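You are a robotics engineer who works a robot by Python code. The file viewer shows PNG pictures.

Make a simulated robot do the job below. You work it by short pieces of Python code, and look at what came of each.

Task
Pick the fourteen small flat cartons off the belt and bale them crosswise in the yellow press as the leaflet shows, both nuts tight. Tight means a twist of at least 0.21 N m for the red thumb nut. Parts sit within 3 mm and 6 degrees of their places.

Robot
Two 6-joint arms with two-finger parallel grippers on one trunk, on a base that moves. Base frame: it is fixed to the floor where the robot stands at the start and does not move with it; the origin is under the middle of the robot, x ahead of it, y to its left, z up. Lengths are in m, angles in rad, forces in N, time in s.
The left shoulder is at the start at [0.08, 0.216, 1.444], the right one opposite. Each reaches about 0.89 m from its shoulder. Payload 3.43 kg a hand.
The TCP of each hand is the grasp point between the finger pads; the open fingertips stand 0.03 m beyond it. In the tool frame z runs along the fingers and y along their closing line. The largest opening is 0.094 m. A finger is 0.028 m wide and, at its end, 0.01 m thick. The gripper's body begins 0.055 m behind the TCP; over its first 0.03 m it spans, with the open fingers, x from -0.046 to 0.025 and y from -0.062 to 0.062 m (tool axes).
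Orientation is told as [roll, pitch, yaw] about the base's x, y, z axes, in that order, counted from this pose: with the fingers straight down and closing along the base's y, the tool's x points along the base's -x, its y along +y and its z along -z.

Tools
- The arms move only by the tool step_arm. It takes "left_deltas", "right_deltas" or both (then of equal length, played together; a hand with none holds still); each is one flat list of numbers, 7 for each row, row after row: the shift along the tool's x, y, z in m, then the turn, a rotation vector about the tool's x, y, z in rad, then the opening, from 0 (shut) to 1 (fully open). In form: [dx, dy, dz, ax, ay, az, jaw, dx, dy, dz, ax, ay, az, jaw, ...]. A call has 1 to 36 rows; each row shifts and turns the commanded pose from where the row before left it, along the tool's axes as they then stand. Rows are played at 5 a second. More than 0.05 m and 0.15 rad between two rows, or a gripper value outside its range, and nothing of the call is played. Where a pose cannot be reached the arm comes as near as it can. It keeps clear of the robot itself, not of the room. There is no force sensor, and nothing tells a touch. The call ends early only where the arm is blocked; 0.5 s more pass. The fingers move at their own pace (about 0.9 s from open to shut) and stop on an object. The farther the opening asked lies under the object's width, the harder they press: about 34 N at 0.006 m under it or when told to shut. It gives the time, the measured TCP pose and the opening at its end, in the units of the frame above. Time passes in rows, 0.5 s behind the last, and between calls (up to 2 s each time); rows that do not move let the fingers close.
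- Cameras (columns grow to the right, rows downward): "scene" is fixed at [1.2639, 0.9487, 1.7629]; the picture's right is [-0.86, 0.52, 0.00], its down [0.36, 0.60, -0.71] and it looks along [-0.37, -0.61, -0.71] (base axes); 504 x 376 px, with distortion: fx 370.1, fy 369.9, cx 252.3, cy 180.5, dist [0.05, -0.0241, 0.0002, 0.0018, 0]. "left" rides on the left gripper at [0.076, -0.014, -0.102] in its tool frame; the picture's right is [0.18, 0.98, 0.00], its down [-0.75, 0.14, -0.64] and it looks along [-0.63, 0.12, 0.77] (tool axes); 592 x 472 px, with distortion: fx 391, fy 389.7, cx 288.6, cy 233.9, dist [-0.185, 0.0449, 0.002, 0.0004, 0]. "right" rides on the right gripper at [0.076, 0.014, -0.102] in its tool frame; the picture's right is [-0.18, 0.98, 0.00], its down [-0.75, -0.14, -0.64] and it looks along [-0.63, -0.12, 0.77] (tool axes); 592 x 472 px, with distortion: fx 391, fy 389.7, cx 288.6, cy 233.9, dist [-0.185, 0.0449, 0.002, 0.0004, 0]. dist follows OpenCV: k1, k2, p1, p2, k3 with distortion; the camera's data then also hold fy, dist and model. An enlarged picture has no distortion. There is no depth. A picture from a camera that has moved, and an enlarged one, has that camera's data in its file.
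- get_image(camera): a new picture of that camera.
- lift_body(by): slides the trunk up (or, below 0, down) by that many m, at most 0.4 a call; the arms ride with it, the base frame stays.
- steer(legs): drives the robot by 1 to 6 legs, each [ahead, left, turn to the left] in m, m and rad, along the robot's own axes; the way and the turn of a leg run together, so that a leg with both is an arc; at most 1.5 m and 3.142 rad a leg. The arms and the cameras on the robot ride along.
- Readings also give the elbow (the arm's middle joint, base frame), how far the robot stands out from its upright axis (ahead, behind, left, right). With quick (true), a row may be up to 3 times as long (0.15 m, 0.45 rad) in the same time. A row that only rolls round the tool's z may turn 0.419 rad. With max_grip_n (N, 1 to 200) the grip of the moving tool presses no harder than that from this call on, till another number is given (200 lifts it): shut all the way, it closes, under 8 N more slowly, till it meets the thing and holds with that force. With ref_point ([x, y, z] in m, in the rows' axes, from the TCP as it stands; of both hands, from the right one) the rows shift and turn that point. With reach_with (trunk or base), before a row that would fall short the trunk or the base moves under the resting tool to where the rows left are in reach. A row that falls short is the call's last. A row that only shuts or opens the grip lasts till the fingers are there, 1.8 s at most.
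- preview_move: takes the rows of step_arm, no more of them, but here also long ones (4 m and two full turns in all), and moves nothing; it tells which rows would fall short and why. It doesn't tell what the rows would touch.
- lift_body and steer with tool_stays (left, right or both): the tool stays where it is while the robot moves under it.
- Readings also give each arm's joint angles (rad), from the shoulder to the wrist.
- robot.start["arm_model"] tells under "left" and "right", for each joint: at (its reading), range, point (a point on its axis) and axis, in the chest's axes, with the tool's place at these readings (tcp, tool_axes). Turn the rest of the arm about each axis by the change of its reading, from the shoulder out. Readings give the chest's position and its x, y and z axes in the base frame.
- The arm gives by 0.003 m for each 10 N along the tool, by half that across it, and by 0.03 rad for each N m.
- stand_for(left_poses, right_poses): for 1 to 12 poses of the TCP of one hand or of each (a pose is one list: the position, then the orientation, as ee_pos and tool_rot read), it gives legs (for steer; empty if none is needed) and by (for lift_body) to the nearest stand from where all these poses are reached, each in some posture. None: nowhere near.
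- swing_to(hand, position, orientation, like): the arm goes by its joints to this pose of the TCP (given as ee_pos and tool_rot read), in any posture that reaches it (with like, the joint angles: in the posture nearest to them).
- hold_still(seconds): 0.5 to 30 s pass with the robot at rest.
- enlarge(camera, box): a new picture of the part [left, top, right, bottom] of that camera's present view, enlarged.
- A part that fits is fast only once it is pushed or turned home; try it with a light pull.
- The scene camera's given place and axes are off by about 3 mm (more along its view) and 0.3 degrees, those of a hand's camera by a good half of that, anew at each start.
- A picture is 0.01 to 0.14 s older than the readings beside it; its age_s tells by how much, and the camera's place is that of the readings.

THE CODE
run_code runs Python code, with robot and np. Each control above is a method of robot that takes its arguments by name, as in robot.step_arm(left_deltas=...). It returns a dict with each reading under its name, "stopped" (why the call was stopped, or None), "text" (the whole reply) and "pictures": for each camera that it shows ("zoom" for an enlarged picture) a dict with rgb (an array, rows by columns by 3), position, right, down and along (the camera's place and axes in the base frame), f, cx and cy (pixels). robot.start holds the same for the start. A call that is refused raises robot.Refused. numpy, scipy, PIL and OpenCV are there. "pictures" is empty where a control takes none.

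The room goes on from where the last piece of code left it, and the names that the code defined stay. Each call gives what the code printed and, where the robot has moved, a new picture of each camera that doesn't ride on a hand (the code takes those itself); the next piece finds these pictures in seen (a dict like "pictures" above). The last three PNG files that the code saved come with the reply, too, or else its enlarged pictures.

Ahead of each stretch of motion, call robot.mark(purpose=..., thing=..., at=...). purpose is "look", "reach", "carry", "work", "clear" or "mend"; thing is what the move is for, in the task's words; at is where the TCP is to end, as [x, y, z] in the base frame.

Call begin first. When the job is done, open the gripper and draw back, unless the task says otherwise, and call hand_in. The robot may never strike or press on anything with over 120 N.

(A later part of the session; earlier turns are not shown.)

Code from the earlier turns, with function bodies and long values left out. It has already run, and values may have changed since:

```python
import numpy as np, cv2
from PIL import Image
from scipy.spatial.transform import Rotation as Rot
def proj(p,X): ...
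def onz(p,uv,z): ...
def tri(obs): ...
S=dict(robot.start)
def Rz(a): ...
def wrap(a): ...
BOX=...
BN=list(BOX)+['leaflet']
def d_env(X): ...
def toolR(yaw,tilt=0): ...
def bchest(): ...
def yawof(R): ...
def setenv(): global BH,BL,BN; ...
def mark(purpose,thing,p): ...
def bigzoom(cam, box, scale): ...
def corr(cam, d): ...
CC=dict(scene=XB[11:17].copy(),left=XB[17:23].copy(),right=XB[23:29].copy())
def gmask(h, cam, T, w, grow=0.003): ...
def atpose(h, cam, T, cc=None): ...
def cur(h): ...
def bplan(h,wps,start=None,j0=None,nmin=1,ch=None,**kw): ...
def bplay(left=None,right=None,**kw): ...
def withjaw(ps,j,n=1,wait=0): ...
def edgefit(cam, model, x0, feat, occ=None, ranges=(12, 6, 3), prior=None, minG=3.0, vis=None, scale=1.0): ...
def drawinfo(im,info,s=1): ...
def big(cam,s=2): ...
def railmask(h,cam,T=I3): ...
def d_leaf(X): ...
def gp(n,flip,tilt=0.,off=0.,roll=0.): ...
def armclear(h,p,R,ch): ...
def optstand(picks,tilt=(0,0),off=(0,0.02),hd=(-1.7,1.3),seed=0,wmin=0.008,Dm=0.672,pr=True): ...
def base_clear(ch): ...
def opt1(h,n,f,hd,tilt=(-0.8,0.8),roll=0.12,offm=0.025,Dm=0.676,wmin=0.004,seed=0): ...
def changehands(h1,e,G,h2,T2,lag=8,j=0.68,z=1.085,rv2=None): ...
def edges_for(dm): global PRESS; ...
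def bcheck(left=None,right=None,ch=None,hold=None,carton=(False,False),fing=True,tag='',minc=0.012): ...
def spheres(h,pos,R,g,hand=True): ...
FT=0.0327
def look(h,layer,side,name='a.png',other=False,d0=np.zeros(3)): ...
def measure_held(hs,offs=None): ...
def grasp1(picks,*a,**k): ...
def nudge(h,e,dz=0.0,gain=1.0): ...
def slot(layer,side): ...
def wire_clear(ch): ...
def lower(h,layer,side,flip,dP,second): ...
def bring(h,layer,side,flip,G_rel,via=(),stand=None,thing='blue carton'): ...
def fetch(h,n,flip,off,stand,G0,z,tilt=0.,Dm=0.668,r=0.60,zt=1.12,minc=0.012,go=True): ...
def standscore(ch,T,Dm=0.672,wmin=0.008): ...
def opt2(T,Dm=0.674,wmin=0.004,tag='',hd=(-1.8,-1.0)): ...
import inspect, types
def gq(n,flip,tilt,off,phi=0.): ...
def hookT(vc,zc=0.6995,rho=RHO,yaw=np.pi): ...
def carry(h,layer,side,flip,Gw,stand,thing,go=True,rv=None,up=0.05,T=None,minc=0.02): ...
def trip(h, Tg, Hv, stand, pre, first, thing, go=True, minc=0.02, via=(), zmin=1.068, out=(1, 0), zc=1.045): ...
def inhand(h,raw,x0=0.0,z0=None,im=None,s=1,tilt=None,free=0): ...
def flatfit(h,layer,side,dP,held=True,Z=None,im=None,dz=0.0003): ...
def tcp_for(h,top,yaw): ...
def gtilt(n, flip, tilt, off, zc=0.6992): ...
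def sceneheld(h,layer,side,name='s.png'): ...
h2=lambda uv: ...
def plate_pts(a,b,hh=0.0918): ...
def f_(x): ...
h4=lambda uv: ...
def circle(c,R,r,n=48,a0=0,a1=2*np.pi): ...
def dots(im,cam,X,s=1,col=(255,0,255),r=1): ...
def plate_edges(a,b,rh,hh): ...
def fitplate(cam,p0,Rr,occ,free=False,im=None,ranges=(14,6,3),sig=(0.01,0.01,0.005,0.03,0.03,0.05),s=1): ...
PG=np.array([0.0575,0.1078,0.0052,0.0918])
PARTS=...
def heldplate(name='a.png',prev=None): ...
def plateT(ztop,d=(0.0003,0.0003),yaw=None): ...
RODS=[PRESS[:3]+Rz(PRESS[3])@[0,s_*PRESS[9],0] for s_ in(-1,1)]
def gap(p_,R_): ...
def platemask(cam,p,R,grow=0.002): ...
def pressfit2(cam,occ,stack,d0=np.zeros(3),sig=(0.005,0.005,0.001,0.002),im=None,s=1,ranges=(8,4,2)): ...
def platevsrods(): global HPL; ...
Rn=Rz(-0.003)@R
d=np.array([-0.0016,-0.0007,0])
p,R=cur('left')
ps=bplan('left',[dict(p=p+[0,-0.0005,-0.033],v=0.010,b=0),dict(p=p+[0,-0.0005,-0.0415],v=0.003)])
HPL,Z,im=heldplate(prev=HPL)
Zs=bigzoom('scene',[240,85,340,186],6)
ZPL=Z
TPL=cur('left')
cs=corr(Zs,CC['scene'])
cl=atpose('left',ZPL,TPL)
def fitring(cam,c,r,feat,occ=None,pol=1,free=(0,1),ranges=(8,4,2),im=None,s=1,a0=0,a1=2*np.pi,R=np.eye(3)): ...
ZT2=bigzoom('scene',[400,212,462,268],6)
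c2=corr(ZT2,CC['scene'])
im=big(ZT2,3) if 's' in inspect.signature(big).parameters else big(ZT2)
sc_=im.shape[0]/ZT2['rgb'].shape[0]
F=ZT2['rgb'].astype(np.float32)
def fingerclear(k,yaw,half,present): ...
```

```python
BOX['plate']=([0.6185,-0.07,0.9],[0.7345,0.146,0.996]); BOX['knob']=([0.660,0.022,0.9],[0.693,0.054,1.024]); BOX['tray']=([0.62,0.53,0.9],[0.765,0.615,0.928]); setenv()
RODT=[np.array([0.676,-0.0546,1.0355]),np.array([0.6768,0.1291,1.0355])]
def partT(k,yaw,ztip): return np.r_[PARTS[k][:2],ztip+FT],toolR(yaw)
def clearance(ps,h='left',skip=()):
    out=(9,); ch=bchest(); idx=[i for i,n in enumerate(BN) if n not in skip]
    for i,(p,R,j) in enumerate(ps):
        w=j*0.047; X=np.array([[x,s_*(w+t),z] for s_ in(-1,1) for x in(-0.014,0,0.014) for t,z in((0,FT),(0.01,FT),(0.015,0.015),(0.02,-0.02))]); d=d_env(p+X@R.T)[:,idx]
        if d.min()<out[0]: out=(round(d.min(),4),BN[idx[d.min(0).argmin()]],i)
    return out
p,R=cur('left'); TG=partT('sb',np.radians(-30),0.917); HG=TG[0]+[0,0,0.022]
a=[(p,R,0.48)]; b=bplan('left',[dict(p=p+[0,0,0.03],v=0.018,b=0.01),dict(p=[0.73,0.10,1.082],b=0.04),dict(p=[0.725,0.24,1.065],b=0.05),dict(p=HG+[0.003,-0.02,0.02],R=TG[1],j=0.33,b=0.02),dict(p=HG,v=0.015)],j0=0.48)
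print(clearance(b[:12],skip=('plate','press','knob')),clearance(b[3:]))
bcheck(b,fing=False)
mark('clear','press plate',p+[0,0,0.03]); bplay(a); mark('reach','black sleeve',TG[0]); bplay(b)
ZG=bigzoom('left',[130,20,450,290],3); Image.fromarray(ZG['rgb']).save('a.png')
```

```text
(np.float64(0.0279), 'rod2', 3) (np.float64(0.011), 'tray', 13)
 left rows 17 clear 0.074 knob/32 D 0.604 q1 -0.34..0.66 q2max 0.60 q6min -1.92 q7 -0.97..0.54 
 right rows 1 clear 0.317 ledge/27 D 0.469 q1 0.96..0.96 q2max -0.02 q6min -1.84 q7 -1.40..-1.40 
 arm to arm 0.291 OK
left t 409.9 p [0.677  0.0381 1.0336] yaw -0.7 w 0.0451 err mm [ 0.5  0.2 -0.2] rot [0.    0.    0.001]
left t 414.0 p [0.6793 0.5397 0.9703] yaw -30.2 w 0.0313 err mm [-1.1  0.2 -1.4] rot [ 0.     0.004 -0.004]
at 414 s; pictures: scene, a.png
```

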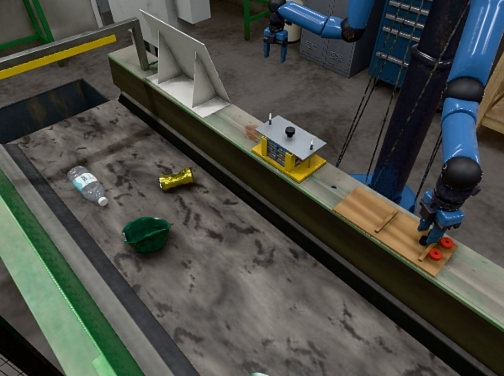

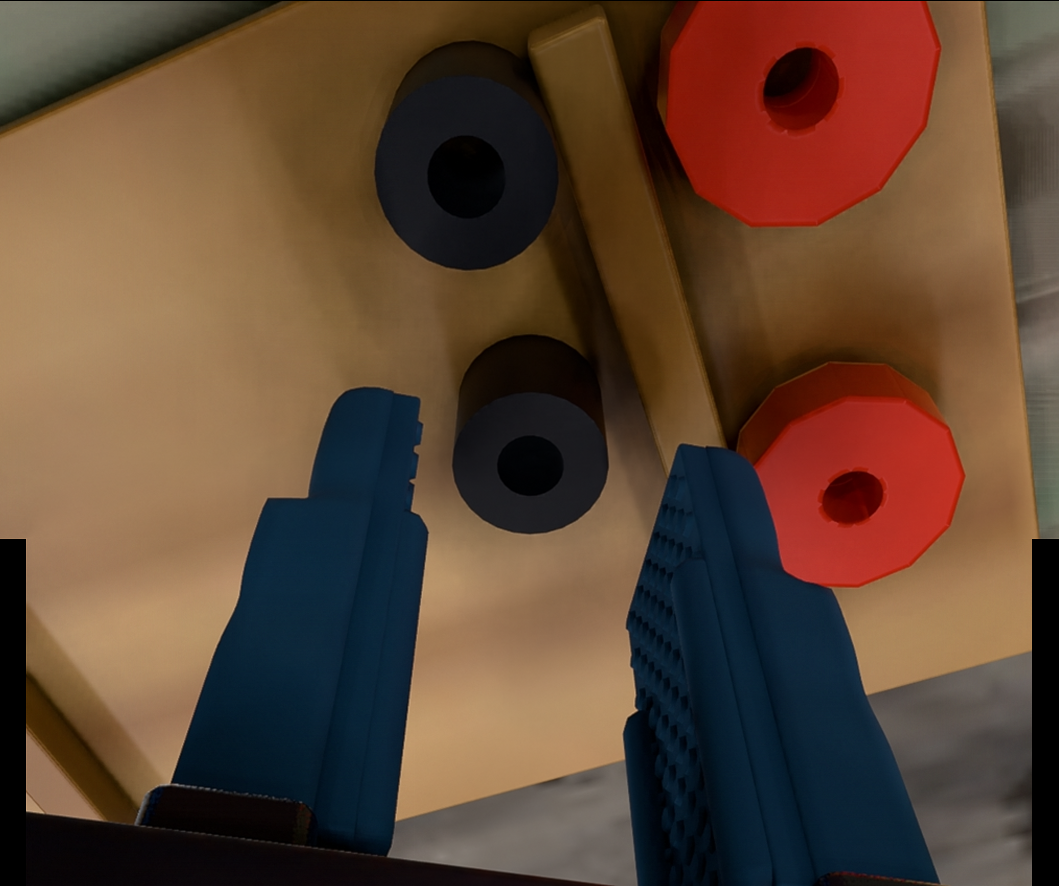

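```python
SR,SH,Sr=0.011,0.020,0.0046
def fitsleeve(cam,c,occ,Rr=np.eye(3),im=None,s=1,ranges=(14,6,3),sz=0.002,tilt=False):
    # top face centre; top rim, bore, and the visible half of the lower rim
    v=Rr.T@(cam['position']-c); a=np.arctan2(v[1],v[0])
    parts=[circle(np.zeros(3),np.eye(3),SR,60),circle(np.zeros(3),np.eye(3),Sr,36),circle(np.array([0,0,-SH]),np.eye(3),SR,20,a-1.25,a+1.25)]
    X=np.vstack([q[0] for q in parts]); Tn=np.vstack([q[1] for q in parts])
    def model(x): R=Rr@Rot.from_rotvec([x[3],x[4],0]).as_matrix(); return c+x[:3]+X@R.T,Tn@R.T,None
    F=np.sqrt(cam['rgb'].astype(np.float32))*16; st=0.1 if tilt else 1e-4
    x,info=edgefit(cam,model,np.zeros(5),F,occ,ranges,prior=lambda y:y/np.array([0.01,0.01,sz,st,st]),scale=1,minG=2.0)
    if im is not None: drawinfo(im,info,s)
    print('sleeve',(c+x[:3]).round(4),'tilt deg',np.degrees(x[3:]).round(1),'n',info['n'],'med %.2f inl %.2f'%(info['med'],info['inl'])); return c+x[:3],Rr@Rot.from_rotvec([x[3],x[4],0]).as_matrix()
def hview(h='left',box=(130,20,450,290),sc=3):
    Z=bigzoom(h,list(box),sc); T=cur(h); cam=atpose(h,Z,T); return cam,T,gmask(h,cam,T,S[h+'_gripper_width'],0.0)|railmask(h,cam),Z['rgb'].copy()
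cam,T,occ,im=hview()
cb,_=fitsleeve(cam,PARTS['sb'],occ,im=im); ca,_=fitsleeve(cam,PARTS['sa'],occ,im=im); Image.fromarray(im).save('a.png')
print('rib top corners',[onz(cam,uv,z).round(4) for uv in[(533,48),(603,13)] for z in(0.915,)], onz(cam,(527,37),0.907).round(4))
```

```text
sleeve [0.681  0.5391 0.9242] tilt deg [-0. -0.] n 115 med 0.21 inl 0.98
sleeve [0.6423 0.5446 0.9242] tilt deg [-0. -0.] n 113 med 0.25 inl 0.96
rib top corners [array([0.6336, 0.5562, 0.915 ]), array([0.633 , 0.5652, 0.915 ])] [0.6336 0.5555 0.907 ]
at 414 s; pictures: a.png
```

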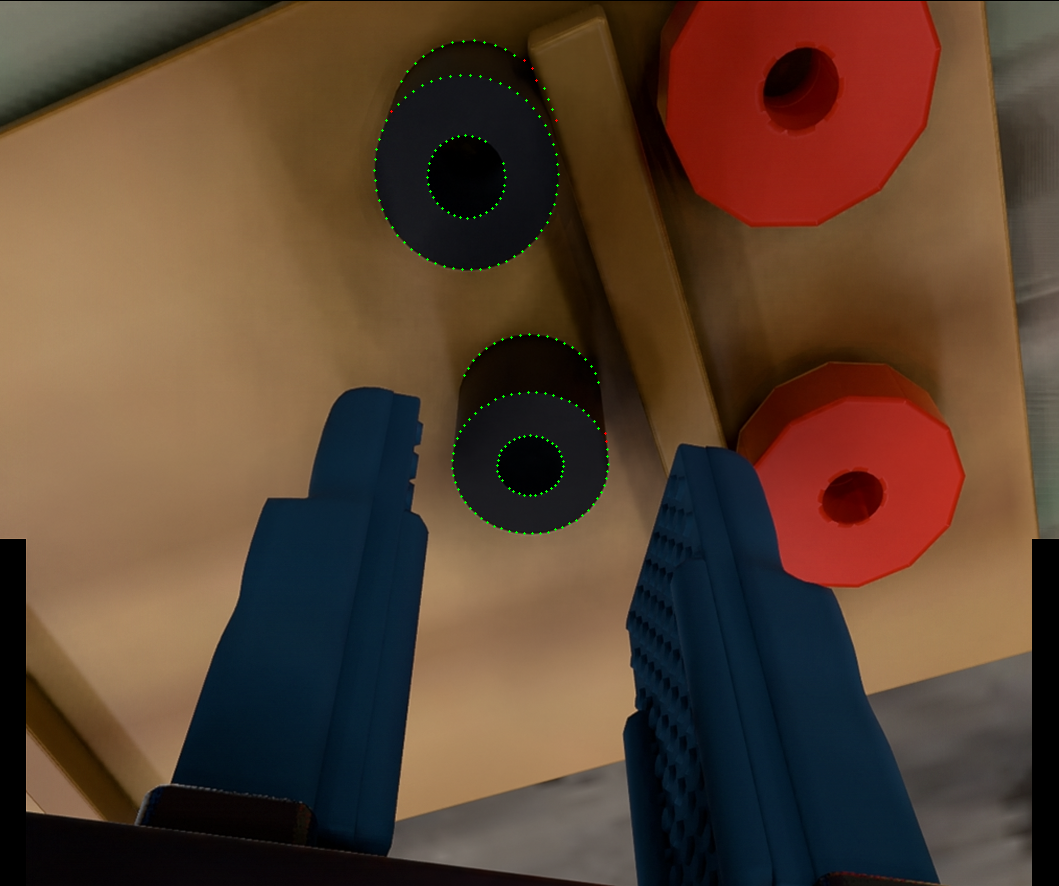

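```python
PARTS['sb'][:2]=(0.6797,0.5398); TG=partT('sb',np.radians(-30),0.9165)
ps=bplan('left',[dict(p=TG[0]+[0,0,0.012],R=TG[1],j=0.30,v=0.008,b=0.004),dict(p=TG[0],v=0.007)]); bplay(withjaw(ps,0,wait=1),max_grip_n=14)
cam,T,occ,im=hview(); c_,R_=fitsleeve(cam,np.r_[PARTS['sb'][:2],0.9255],occ,im=im,tilt=True); Image.fromarray(im).save('a.png'); print((T[1].T@(c_-T[0])*1000).round(2))
```

```text
left t 416.4 p [0.6795 0.5392 0.9503] yaw -29.6 w 0.0209 err mm [-0.2 -0.6  1.1] rot [-0.001 -0.005  0.006]
sleeve [0.6811 0.5388 0.9243] tilt deg [-0.1  0.1] n 83 med 0.23 inl 0.98
[-1.5   0.39 25.97]
at 416 s; pictures: scene, a.png
```

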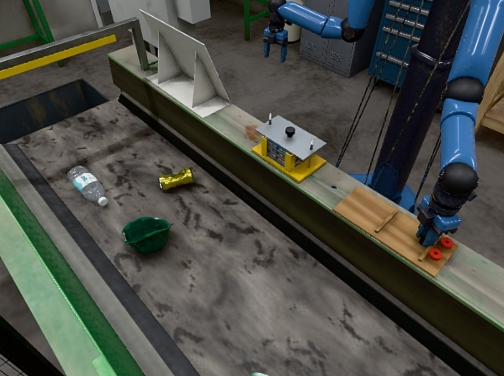

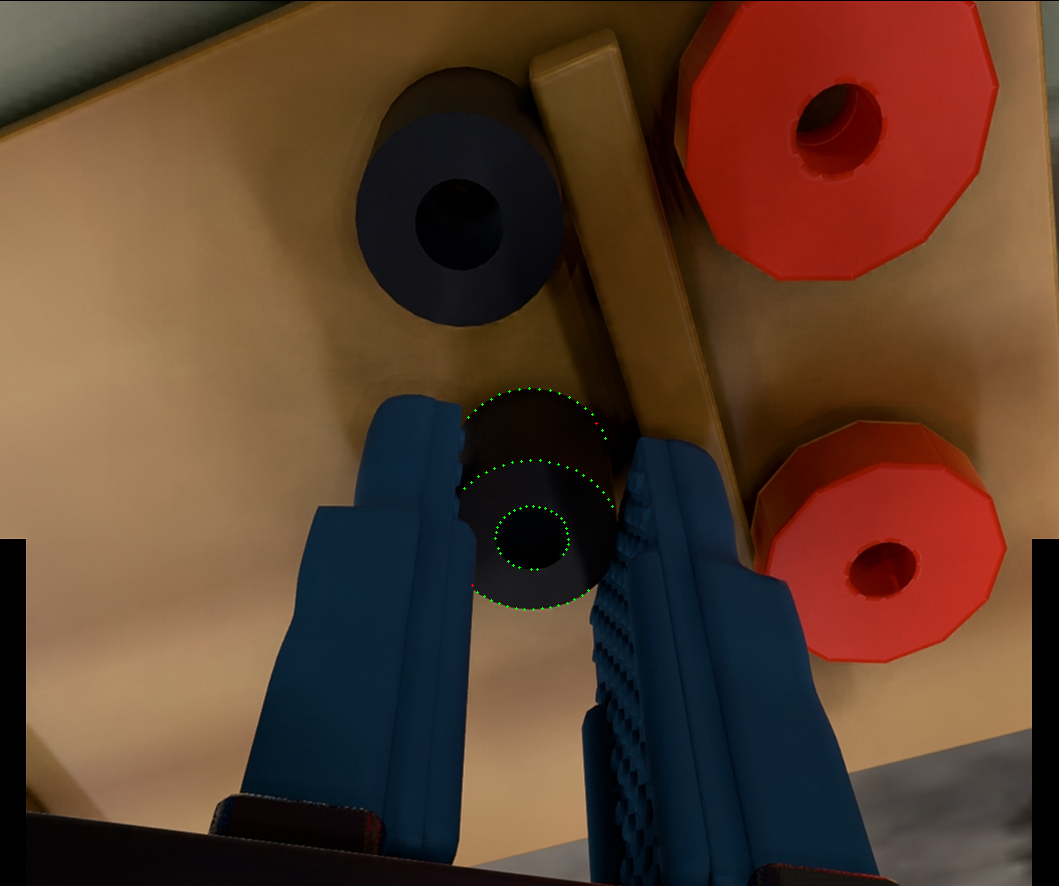

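```python
SR,SH,Sr=0.01087,0.0198,0.00455
c_,R_=fitsleeve(cam,np.r_[PARTS['sb'][:2],0.926],occ); HS=T[1].T@(c_-T[0]); print((HS*1000).round(2))
PLW=(TPL[0]+TPL[1]@HPL[0],Rz(np.radians(-0.41)))
def rodedges(cam,c,z0,z1,r=0.004,n=14):
    d=cam['position'][:2]-c[:2]; L=np.linalg.norm(d); d/=L; t=np.array([-d[1],d[0]]); X=[]
    for s_ in(-1,1):
        q=c[:2]+r*(s_*t*np.sqrt(1-(r/L)**2)+d*r/L); X+=[np.r_[q,z] for z in np.linspace(z0,z1,n)]
    return np.array(X),np.tile([0,0,1.],(len(X),1))
def rodlat(cam,c,z0,z1,occ=None,im=None,s=1,ranges=(6,3,2)):
    d=cam['position'][:2]-c[:2]; d/=np.linalg.norm(d); t=np.array([-d[1],d[0],0])
    def model(x): X,Tn=rodedges(cam,c+x[0]*t,z0,z1,0.004+x[1]); return X,Tn,None
    x,info=edgefit(cam,model,np.zeros(2),cam['rgb'].astype(np.float32),occ,ranges,scale=1,minG=1.5,prior=lambda y:y/np.array([0.005,0.0003]))
    if im is not None: drawinfo(im,info,s)
    return x[0],t,0.004+x[1],info
def sceneplate(gm=None):
    Zs=bigzoom('scene',[240,85,340,186],6); ims=big(Zs); cs=corr(Zs,CC['scene'])
    def model(y):
        X,Tn,In=plate_edges(*PG); Rr=Rz(y[2])@PLW[1]; k=(np.abs(X[:,0])>0.05)|(np.abs(X[:,1])>0.1); return (PLW[0]+[y[0],y[1],0]+X@Rr.T)[k],(Tn@Rr.T)[k],None
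    y,info=edgefit(cs,model,np.zeros(3),Zs['rgb'].astype(np.float32),None,(7,4,2),scale=1); drawinfo(ims,info,2); print('scene plate shift mm',(y[:2]*1000).round(2),'deg %.2f'%np.degrees(y[2]),info['n'],'%.2f'%info['med']); return cs,ims,y
cs,ims,YS=sceneplate(); il=ZPL['rgb'].copy(); RODT=[]
for r0,us,uh in ((np.array([0.676,-0.0546,1.0352]),(366,341),(92,449)),(np.array([0.6768,0.1291,1.0359]),(871,637),(1212,609))):
    sh=np.r_[YS[:2],0]+np.cross([0,0,YS[2]],r0-PLW[0])
    a=rodlat(cs,r0+sh,0.999,1.010,im=ims,s=2); b=rodlat(cl,r0,0.999,1.010,im=il); d=np.linalg.solve(np.array([a[1][:2],b[1][:2]]),[a[0],b[0]]); r1=r0+np.r_[d,0]
    zz=np.linspace(1.03,1.04,101); zt=zz[np.argmin([np.linalg.norm(proj(cl,np.r_[r1[:2],z])-uh) for z in zz])]; zs=zz[np.argmin([np.linalg.norm(proj(cs,np.r_[r1[:2],z]+sh)-h2(us)) for z in zz])]
    print(r1.round(4),'r',a[2],b[2],'tip z',zt,zs,'in plate mm',(PLW[1].T@(r1-PLW[0])*1000).round(2)); RODT.append(np.r_[r1[:2],(zt+zs)/2])
Image.fromarray(ims).save('s.png'); Image.fromarray(il).save('b.png')
```

```text
sleeve [0.6802 0.539  0.9258] tilt deg [-0.  0.] n 83 med 0.20 inl 0.98
[-0.6   0.21 24.47]
scene plate shift mm [1.85 0.02] deg 0.22 76 0.28
[ 0.6752 -0.0538  1.0352] r 0.003916058597762037 0.003956841827748715 tip z 1.0362 1.0365 in plate mm [ -1.33 -92.    40.07]
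[0.6779 0.1306 1.0359] r 0.0038892801814565726 0.0038833741407567996 tip z 1.0346 1.0381 in plate mm [-0.01 92.33 40.77]
at 416 s; pictures: s.png, b.png
```

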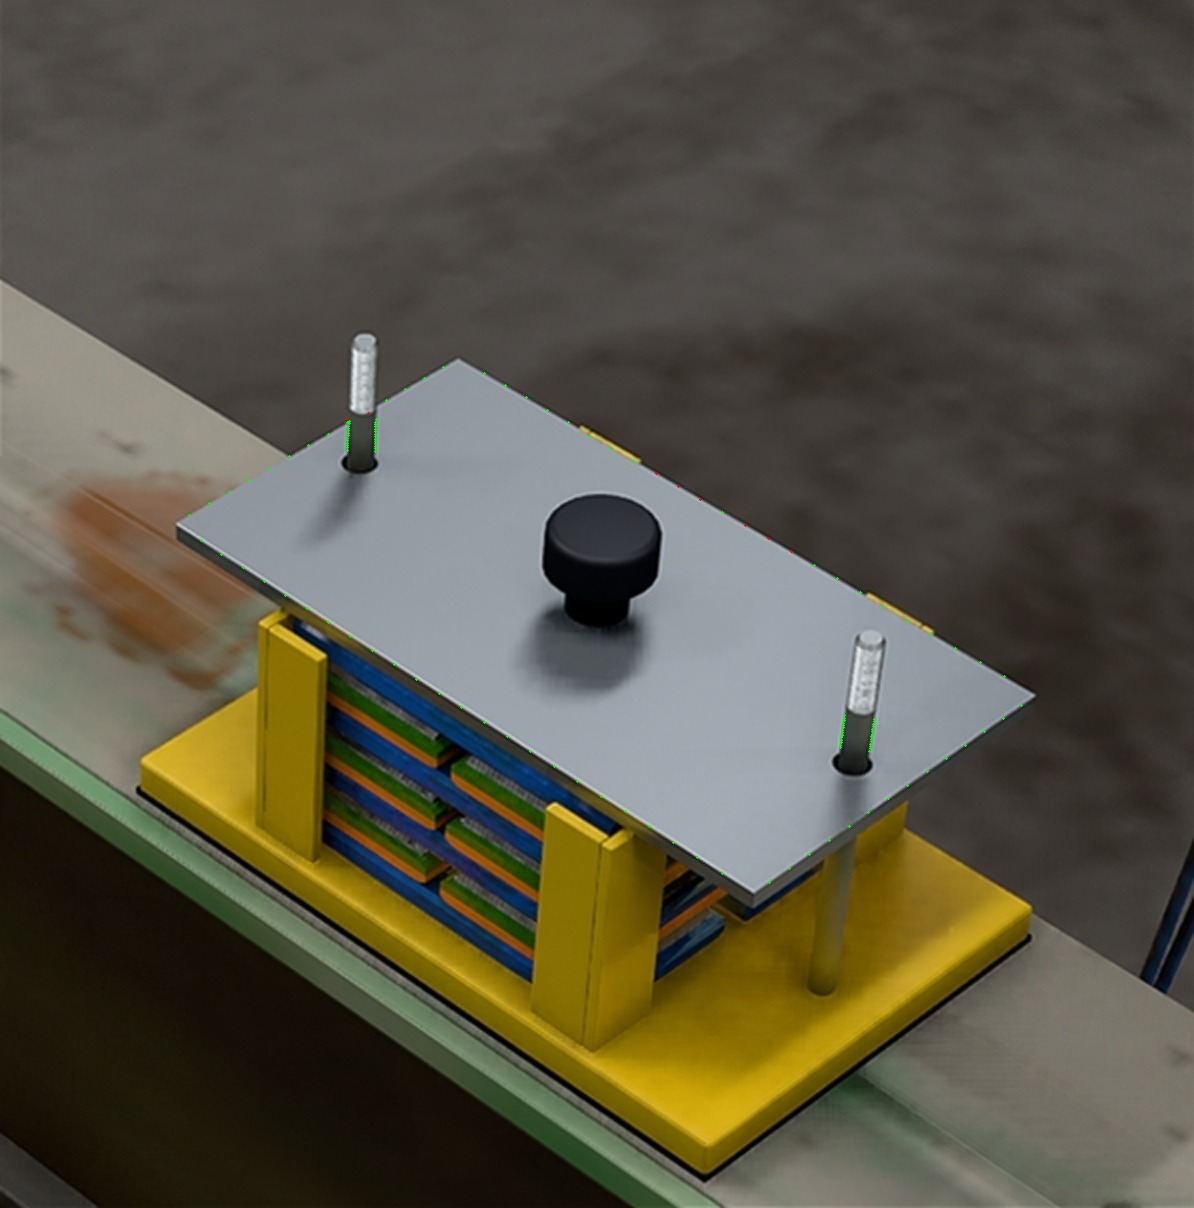

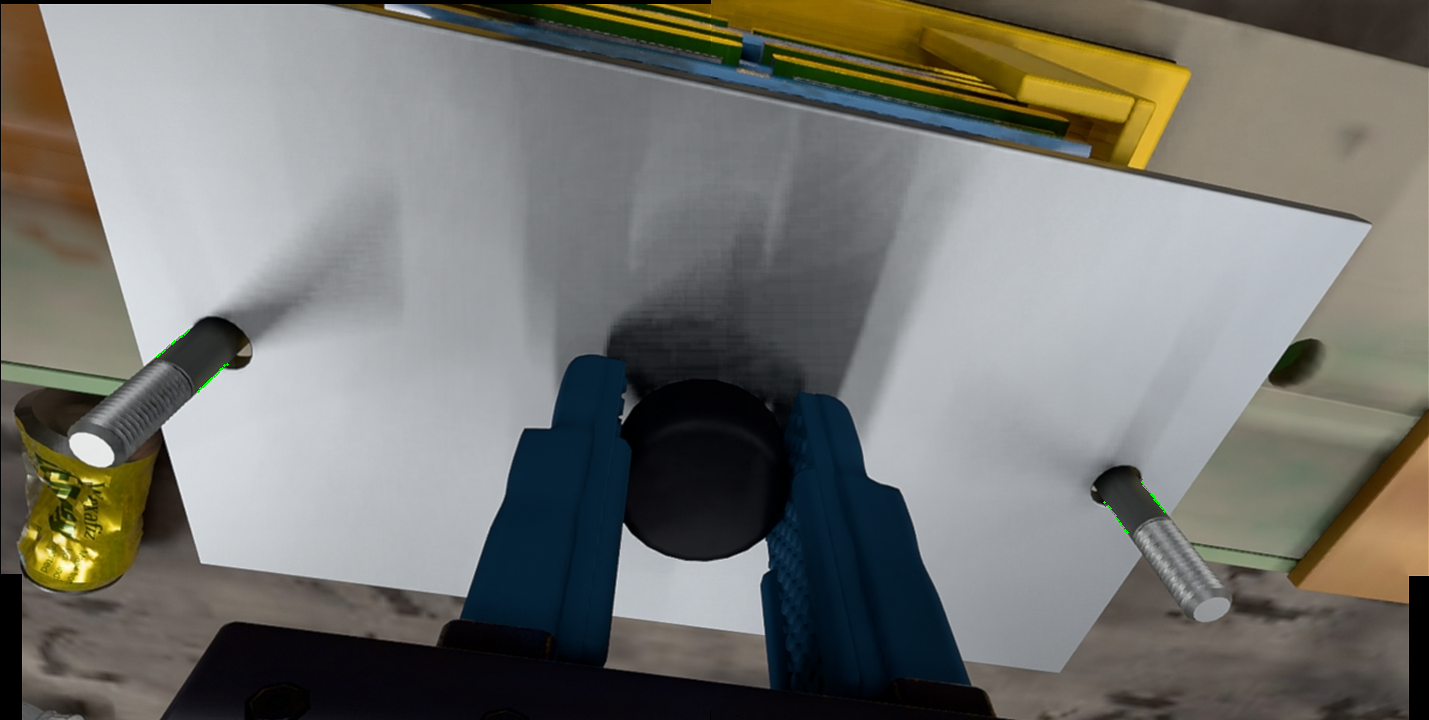

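```python
RODT=[np.array([0.6755,-0.0541,1.0358]),np.array([0.6768,0.1292,1.0358])]; PLW=(np.array([0.6772,0.0382,0.9944]),Rz(np.radians(-0.41)))
def overrod(i,yaw,H,height,gapz):
    R=toolR(yaw); b=0.0016*(np.array([np.cos(yaw),np.sin(yaw),0])-[1,0,0]); return RODT[i]+b+[0,0,height+gapz]-R@H,R
def torod(i,T,lift=0.03):
    p,R=cur('left'); z=T[0][2]+0.011
    w=[dict(p=p+[0,0,lift],v=0.016,b=0.015),dict(p=[0.735,0.36,1.045],b=0.06)]
    w+=[dict(p=[0.735,0.10,z],R=T[1],b=0.06)] if i==0 else [dict(p=[0.725,0.20,z],R=T[1],b=0.04)]
    return bplan('left',w+[dict(p=[*T[0][:2],z],v=0.035,b=0.006),dict(p=T[0],v=0.006)])
T=overrod(0,np.radians(-30),HS,SH,0.003); ps=torod(0,T); print(T[0]); print(np.array([p_ for p_,R_,j_ in ps]).round(3).T); print(clearance(ps[2:]))
def rodview(i,H,height,fit,name='a.png'):
    cam,T,occ,im=hview(box=(0,0,592,300),sc=2.5)
    c_,R_=fit(cam,T[0]+T[1]@H,occ,im=im,tilt=True); H2=T[1].T@(c_-T[0])
    m=np.zeros_like(occ); cv2.fillConvexPoly(m,cv2.convexHull(proj(cam,np.vstack([circle(c_+[0,0,z],np.eye(3),0.0125 if height>0.018 else 0.0175)[0] for z in(0,-height)])).astype(np.int32)),1); occ=occ|m
    for cc,r_,z0,z1 in((PLW[0],0.019,0.995,1.026),(RODT[1-i],0.019,0.995,1.04),(RODT[i],0.0045,0.999,1.036)):
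        m=np.zeros_like(occ); cv2.fillConvexPoly(m,cv2.convexHull(np.clip(proj(cam,np.vstack([circle(np.r_[cc[:2],z],np.eye(3),r_)[0] for z in(z0,z1)])),-5000,5000).astype(np.int32)),1)
        if r_>0.01: occ=occ|m
    p,R,x=fitplate(cam,PLW[0],PLW[1],occ|m,im=im,ranges=(20,8,3),sig=(0.01,0.01,0.002,0.001,0.001,0.002))
    r0=p+R@(PLW[1].T@(RODT[i]-PLW[0])); r0[:2]=(p+R@(PLW[1].T@(np.r_[RODT[i][:2],PLW[0][2]]-PLW[0])))[:2]
    a=rodlat(cam,r0,p[2]+0.003,p[2]+0.014,occ,im=im); r1=r0+a[0]*a[1]; bot=c_-height*R_[:,2]
    print('rod by plate',r0.round(4),'lateral fix mm %.2f'%(a[0]*1000),'n',a[3]['n'],'| in hand mm',(H2*1000).round(2),'| bore - tip mm',((bot-r1)*1000).round(2))
    Image.fromarray(im).save(name); Zs=bigzoom('scene',[250,85,334,148],6); cs=corr(Zs,CC['scene']); Image.fromarray(big(Zs)).save('s.png'); return bot-r1,H2
if bcheck(ps,fing=False):
    mark('carry','black sleeve',overrod(0,np.radians(-30),HS,SH,-0.0414)[0]); bplay(ps); e,HS=rodview(0,HS,SH,fitsleeve)
```

```text
[ 0.6747 -0.0548  1.0831]
[[ 0.679  0.68   0.686  0.697  0.708  0.72   0.729  0.734  0.735  0.735  0.735  0.735  0.734  0.728  0.719  0.708  0.695  0.683  0.676  0.675  0.675]
 [ 0.539  0.537  0.518  0.483  0.446  0.409  0.372  0.332  0.292  0.252  0.212  0.172  0.132  0.094  0.062  0.03  -0.002 -0.033 -0.052 -0.055 -0.055]
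 [ 0.961  0.976  0.988  1.001  1.014  1.027  1.039  1.05   1.058  1.065  1.073  1.08   1.087  1.092  1.094  1.094  1.094  1.094  1.094  1.089  1.083]]
(np.float64(0.0124), 'rod1', 18)
 left rows 21 clear 0.085 tray/38 D 0.626 q1 -0.47..0.66 q2max 0.74 q6min -1.91 q7 -0.96..0.16 
 right rows 1 clear 0.317 ledge/27 D 0.468 q1 0.96..0.96 q2max -0.02 q6min -1.84 q7 -1.40..-1.40 
 arm to arm 0.282 OK
left t 421.2 p [ 0.6733 -0.0554  1.082 ] yaw -30.1 w 0.0209 err mm [-1.3 -0.6 -1. ] rot [ 0.001 -0.    -0.001]
sleeve [ 0.6742 -0.0556  1.0572] tilt deg [-0.1  0.2] n 70 med 0.15 inl 0.93
plate [0.6771 0.037  0.9936] deg [-0.01 -0.   -0.41]  n 43 med 0.16 inl 0.98
rod by plate [ 0.6754 -0.0553  1.035 ] lateral fix mm -0.03 n 27 | in hand mm [-0.84  0.25 24.83] | bore - tip mm [-1.28 -0.33  2.39]
at 421 s; pictures: scene, a.png, s.png
```

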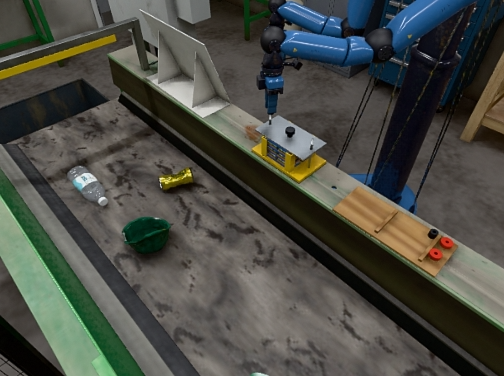

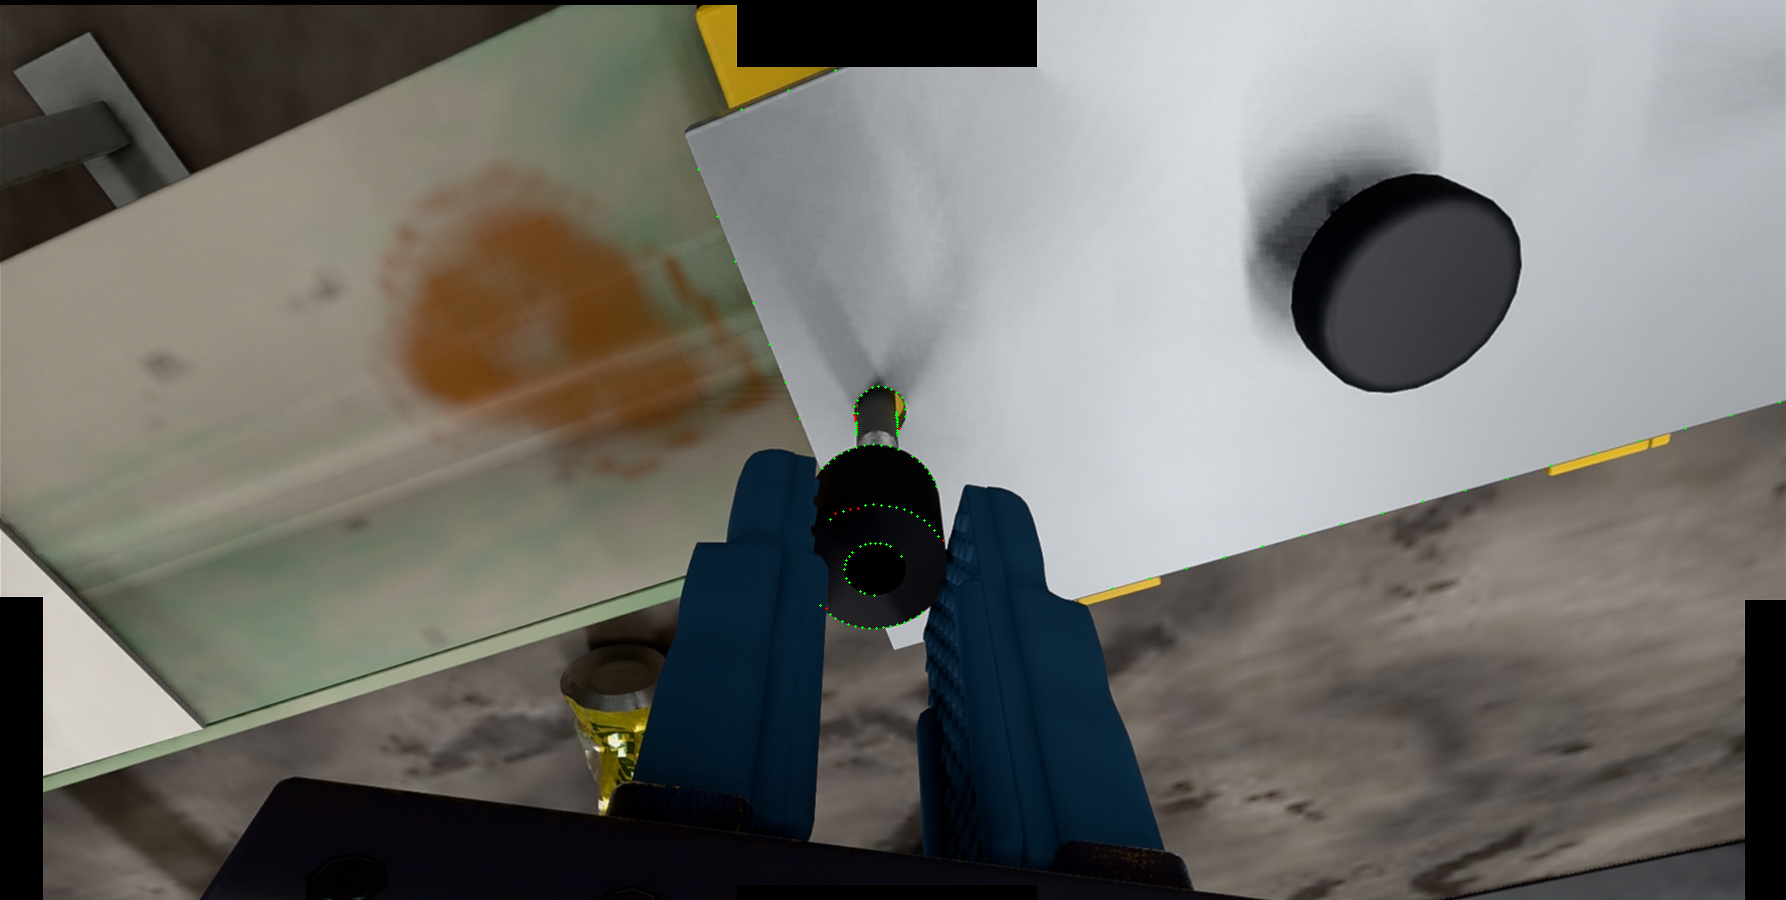

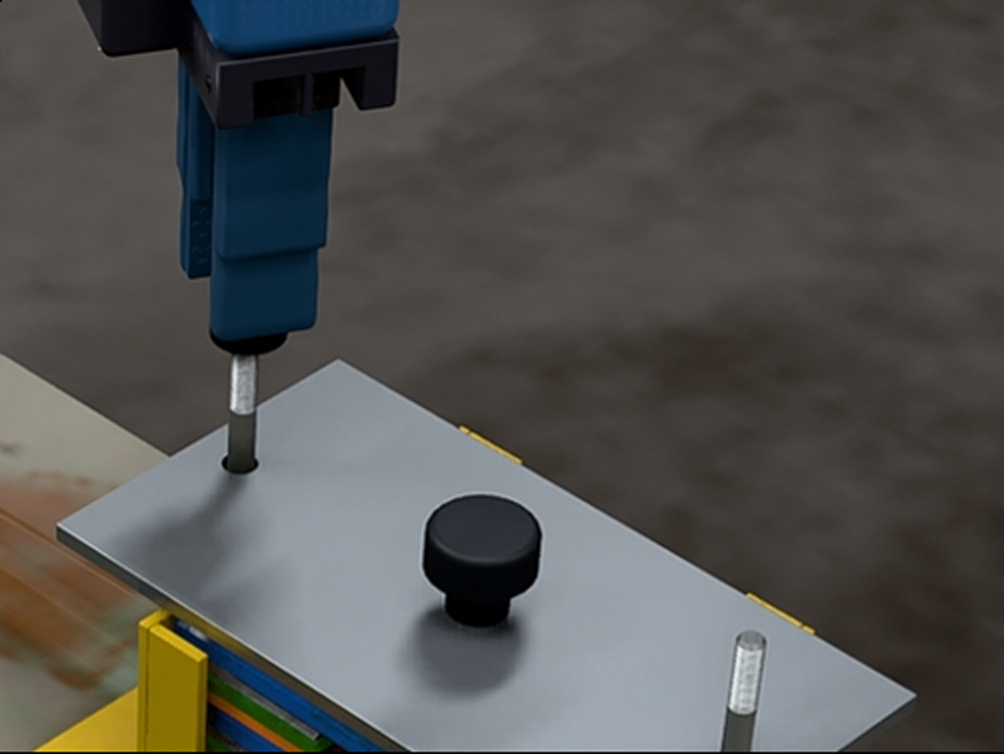

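```python
p,R=cur('left'); d=np.r_[-0.9*e[:2],0]
bplay([(p+d+[0,0,-z],R,0.0) for z in(0.0005,0.0015,0.003,0.005,0.007,0.009)]); e,HS=rodview(0,HS,SH,fitsleeve)
```

```text
left t 422.7 p [ 0.6739 -0.0548  1.0732] yaw -30.1 w 0.0209 err mm [-0.5  0.3  0.1] rot [-0.001 -0.001  0.   ]
sleeve [ 0.6748 -0.055   1.0483] tilt deg [-0.3  0. ] n 69 med 0.20 inl 0.96
plate [0.6774 0.0371 0.9934] deg [-0.01 -0.01 -0.4 ]  n 42 med 0.20 inl 1.00
rod by plate [ 0.6757 -0.0552  1.0348] lateral fix mm 0.17 n 10 | in hand mm [-0.83  0.26 24.84] | bore - tip mm [-0.81  0.28 -6.31]
at 423 s; pictures: scene, a.png, s.png
```

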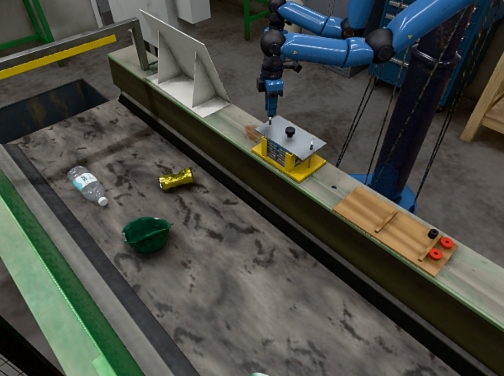

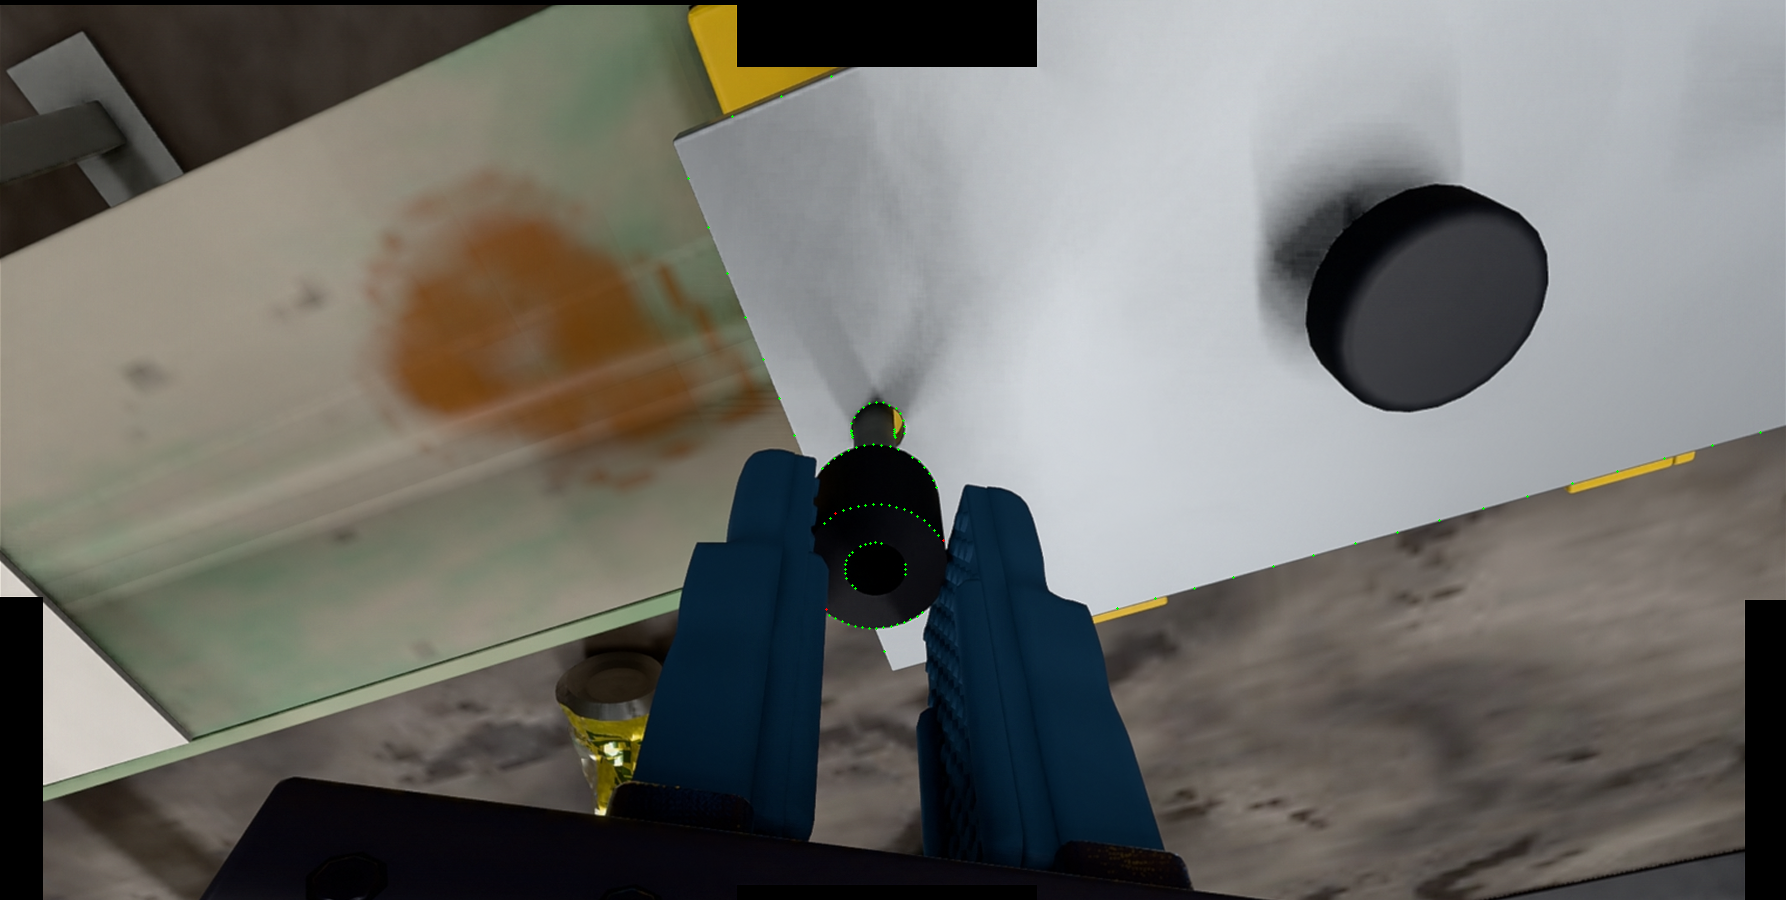

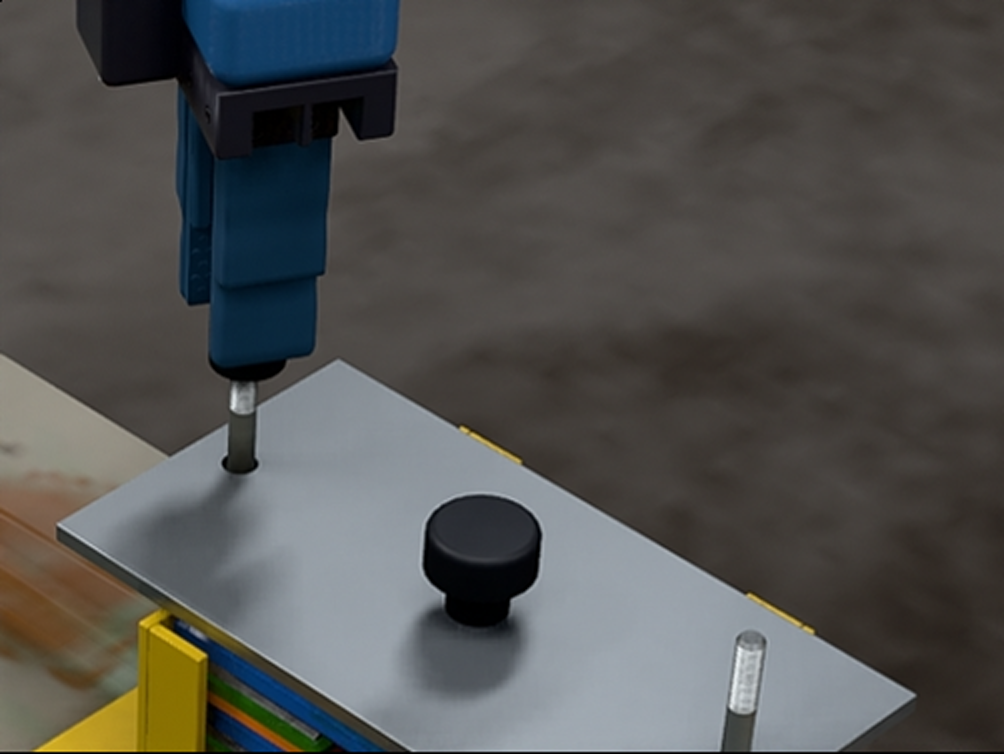

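```python
p,R=cur('left'); d=np.r_[-0.6*e[:2],0]; dz=0.0414+e[2]
bplay(bplan('left',[dict(p=p+d+[0,0,-(dz-0.005)],v=0.010,b=0),dict(p=p+d+[0,0,-dz],v=0.003)]))
cam,T,occ,im=hview(); c_,R_=fitsleeve(cam,T[0]+T[1]@HS,occ,im=im,tilt=True); print((T[1].T@(c_-T[0])*1000).round(2)); Image.fromarray(im).save('a.png')
Zs=bigzoom('scene',[250,85,334,148],6); Image.fromarray(big(Zs)).save('s.png')
```

```text
left t 424.0 p [ 0.6749 -0.0554  1.0382] yaw -30.1 w 0.0209 err mm [ 0.4 -0.5  0.2] rot [ 0.003  0.    -0.001]
sleeve [ 0.6756 -0.0555  1.0136] tilt deg [-0.1 -0. ] n 76 med 0.37 inl 0.74
[-0.65  0.25 24.59]
at 424 s; pictures: scene, a.png, s.png
```

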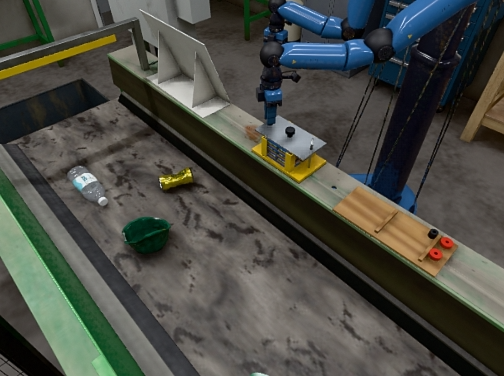

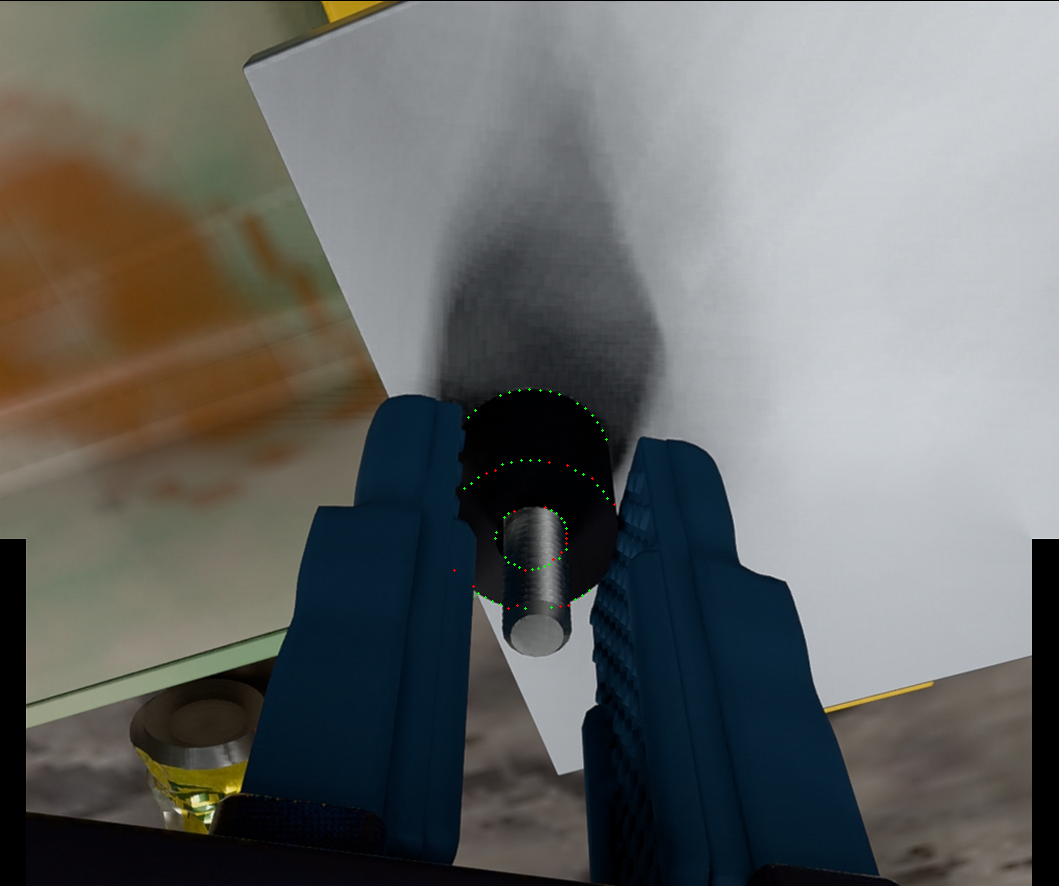

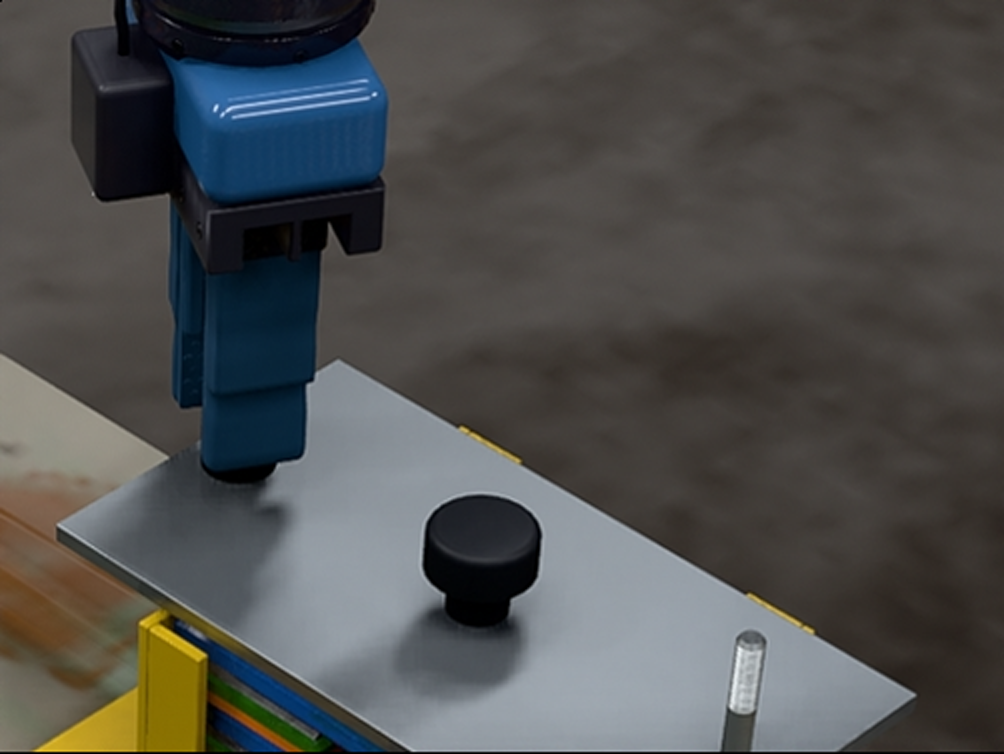

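```python
def fromrod(i,TG,jo,jr,hover=0.022,R1=None):
    p,R=cur('left'); HG=TG[0]+[0,0,hover]; w=[dict(p=p+[0,0,0.012],v=0.012,b=0),dict(p=[*p[:2],max(1.083,p[2]+0.02)],v=0.03,b=0.008)]
    w+=[dict(p=[0.735,0.08,1.085],b=0.05),dict(p=[0.73,0.26,1.06],b=0.05)] if i==0 else [dict(p=[0.72,0.24,1.06],b=0.04)]
    w+=[dict(p=HG+[0.003,-0.02,0.02],R=TG[1],j=jo,b=0.02),dict(p=HG,v=0.015)]
    # spread the turn of the hand over the way
    y0=yawof(R); dy=wrap(yawof(TG[1])-y0) if R1 is None else R1; L=np.cumsum([np.linalg.norm(np.array(b['p'])-np.array(a['p'])) for a,b in zip(w[1:-2],w[2:-1])])
    for x,l in zip(w[2:-1],L): x['R']=toolR(y0+dy*l/L[-1]); x['w']=0.14
    return [(p,R,jr)],bplan('left',w,j0=jr)
PARTS['sa'][:2]=(0.6412,0.5450); TG=partT('sa',np.radians(86),0.9165)
a,b=fromrod(0,TG,0.33,0.36); print(clearance(b[3:]))
if bcheck(b,fing=False):
    mark('clear','black sleeve',a[0][0]+[0,0,0.045]); bplay(a); mark('reach','black sleeve',TG[0]); bplay(b)
    cam,T,occ,im=hview(); c_,_=fitsleeve(cam,np.r_[PARTS['sa'][:2],0.926],occ,im=im); Image.fromarray(im).save('a.png'); print((T[1].T@(c_-T[0])*1000).round(2))
    Zs=bigzoom('scene',[250,85,334,148],6); Image.fromarray(big(Zs)).save('s.png')
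```

```text
(np.float64(0.0105), 'tray', 16)
 left rows 20 clear 0.062 rod1/32 D 0.640 q1 -0.48..0.70 q2max 0.74 q6min -1.91 q7 0.16..1.05 
 right rows 1 clear 0.318 ledge/27 D 0.468 q1 0.96..0.96 q2max -0.02 q6min -1.84 q7 -1.40..-1.40 
 arm to arm 0.282 OK
left t 424.9 p [ 0.6751 -0.0552  1.0371] yaw -30.1 w 0.0344 err mm [ 0.2  0.2 -1.1] rot [-0.001 -0.     0.001]
left t 429.9 p [0.6421 0.5449 0.972 ] yaw 86.1 w 0.0311 err mm [ 0.9 -0.1  0.8] rot [-0.001 -0.003  0.001]
sleeve [0.6396 0.5579 0.9006] tilt deg [-0. -0.] n 43 med 1.61 inl 0.42
[-12.82   3.59  71.37]
at 430 s; pictures: scene, a.png, s.png
```

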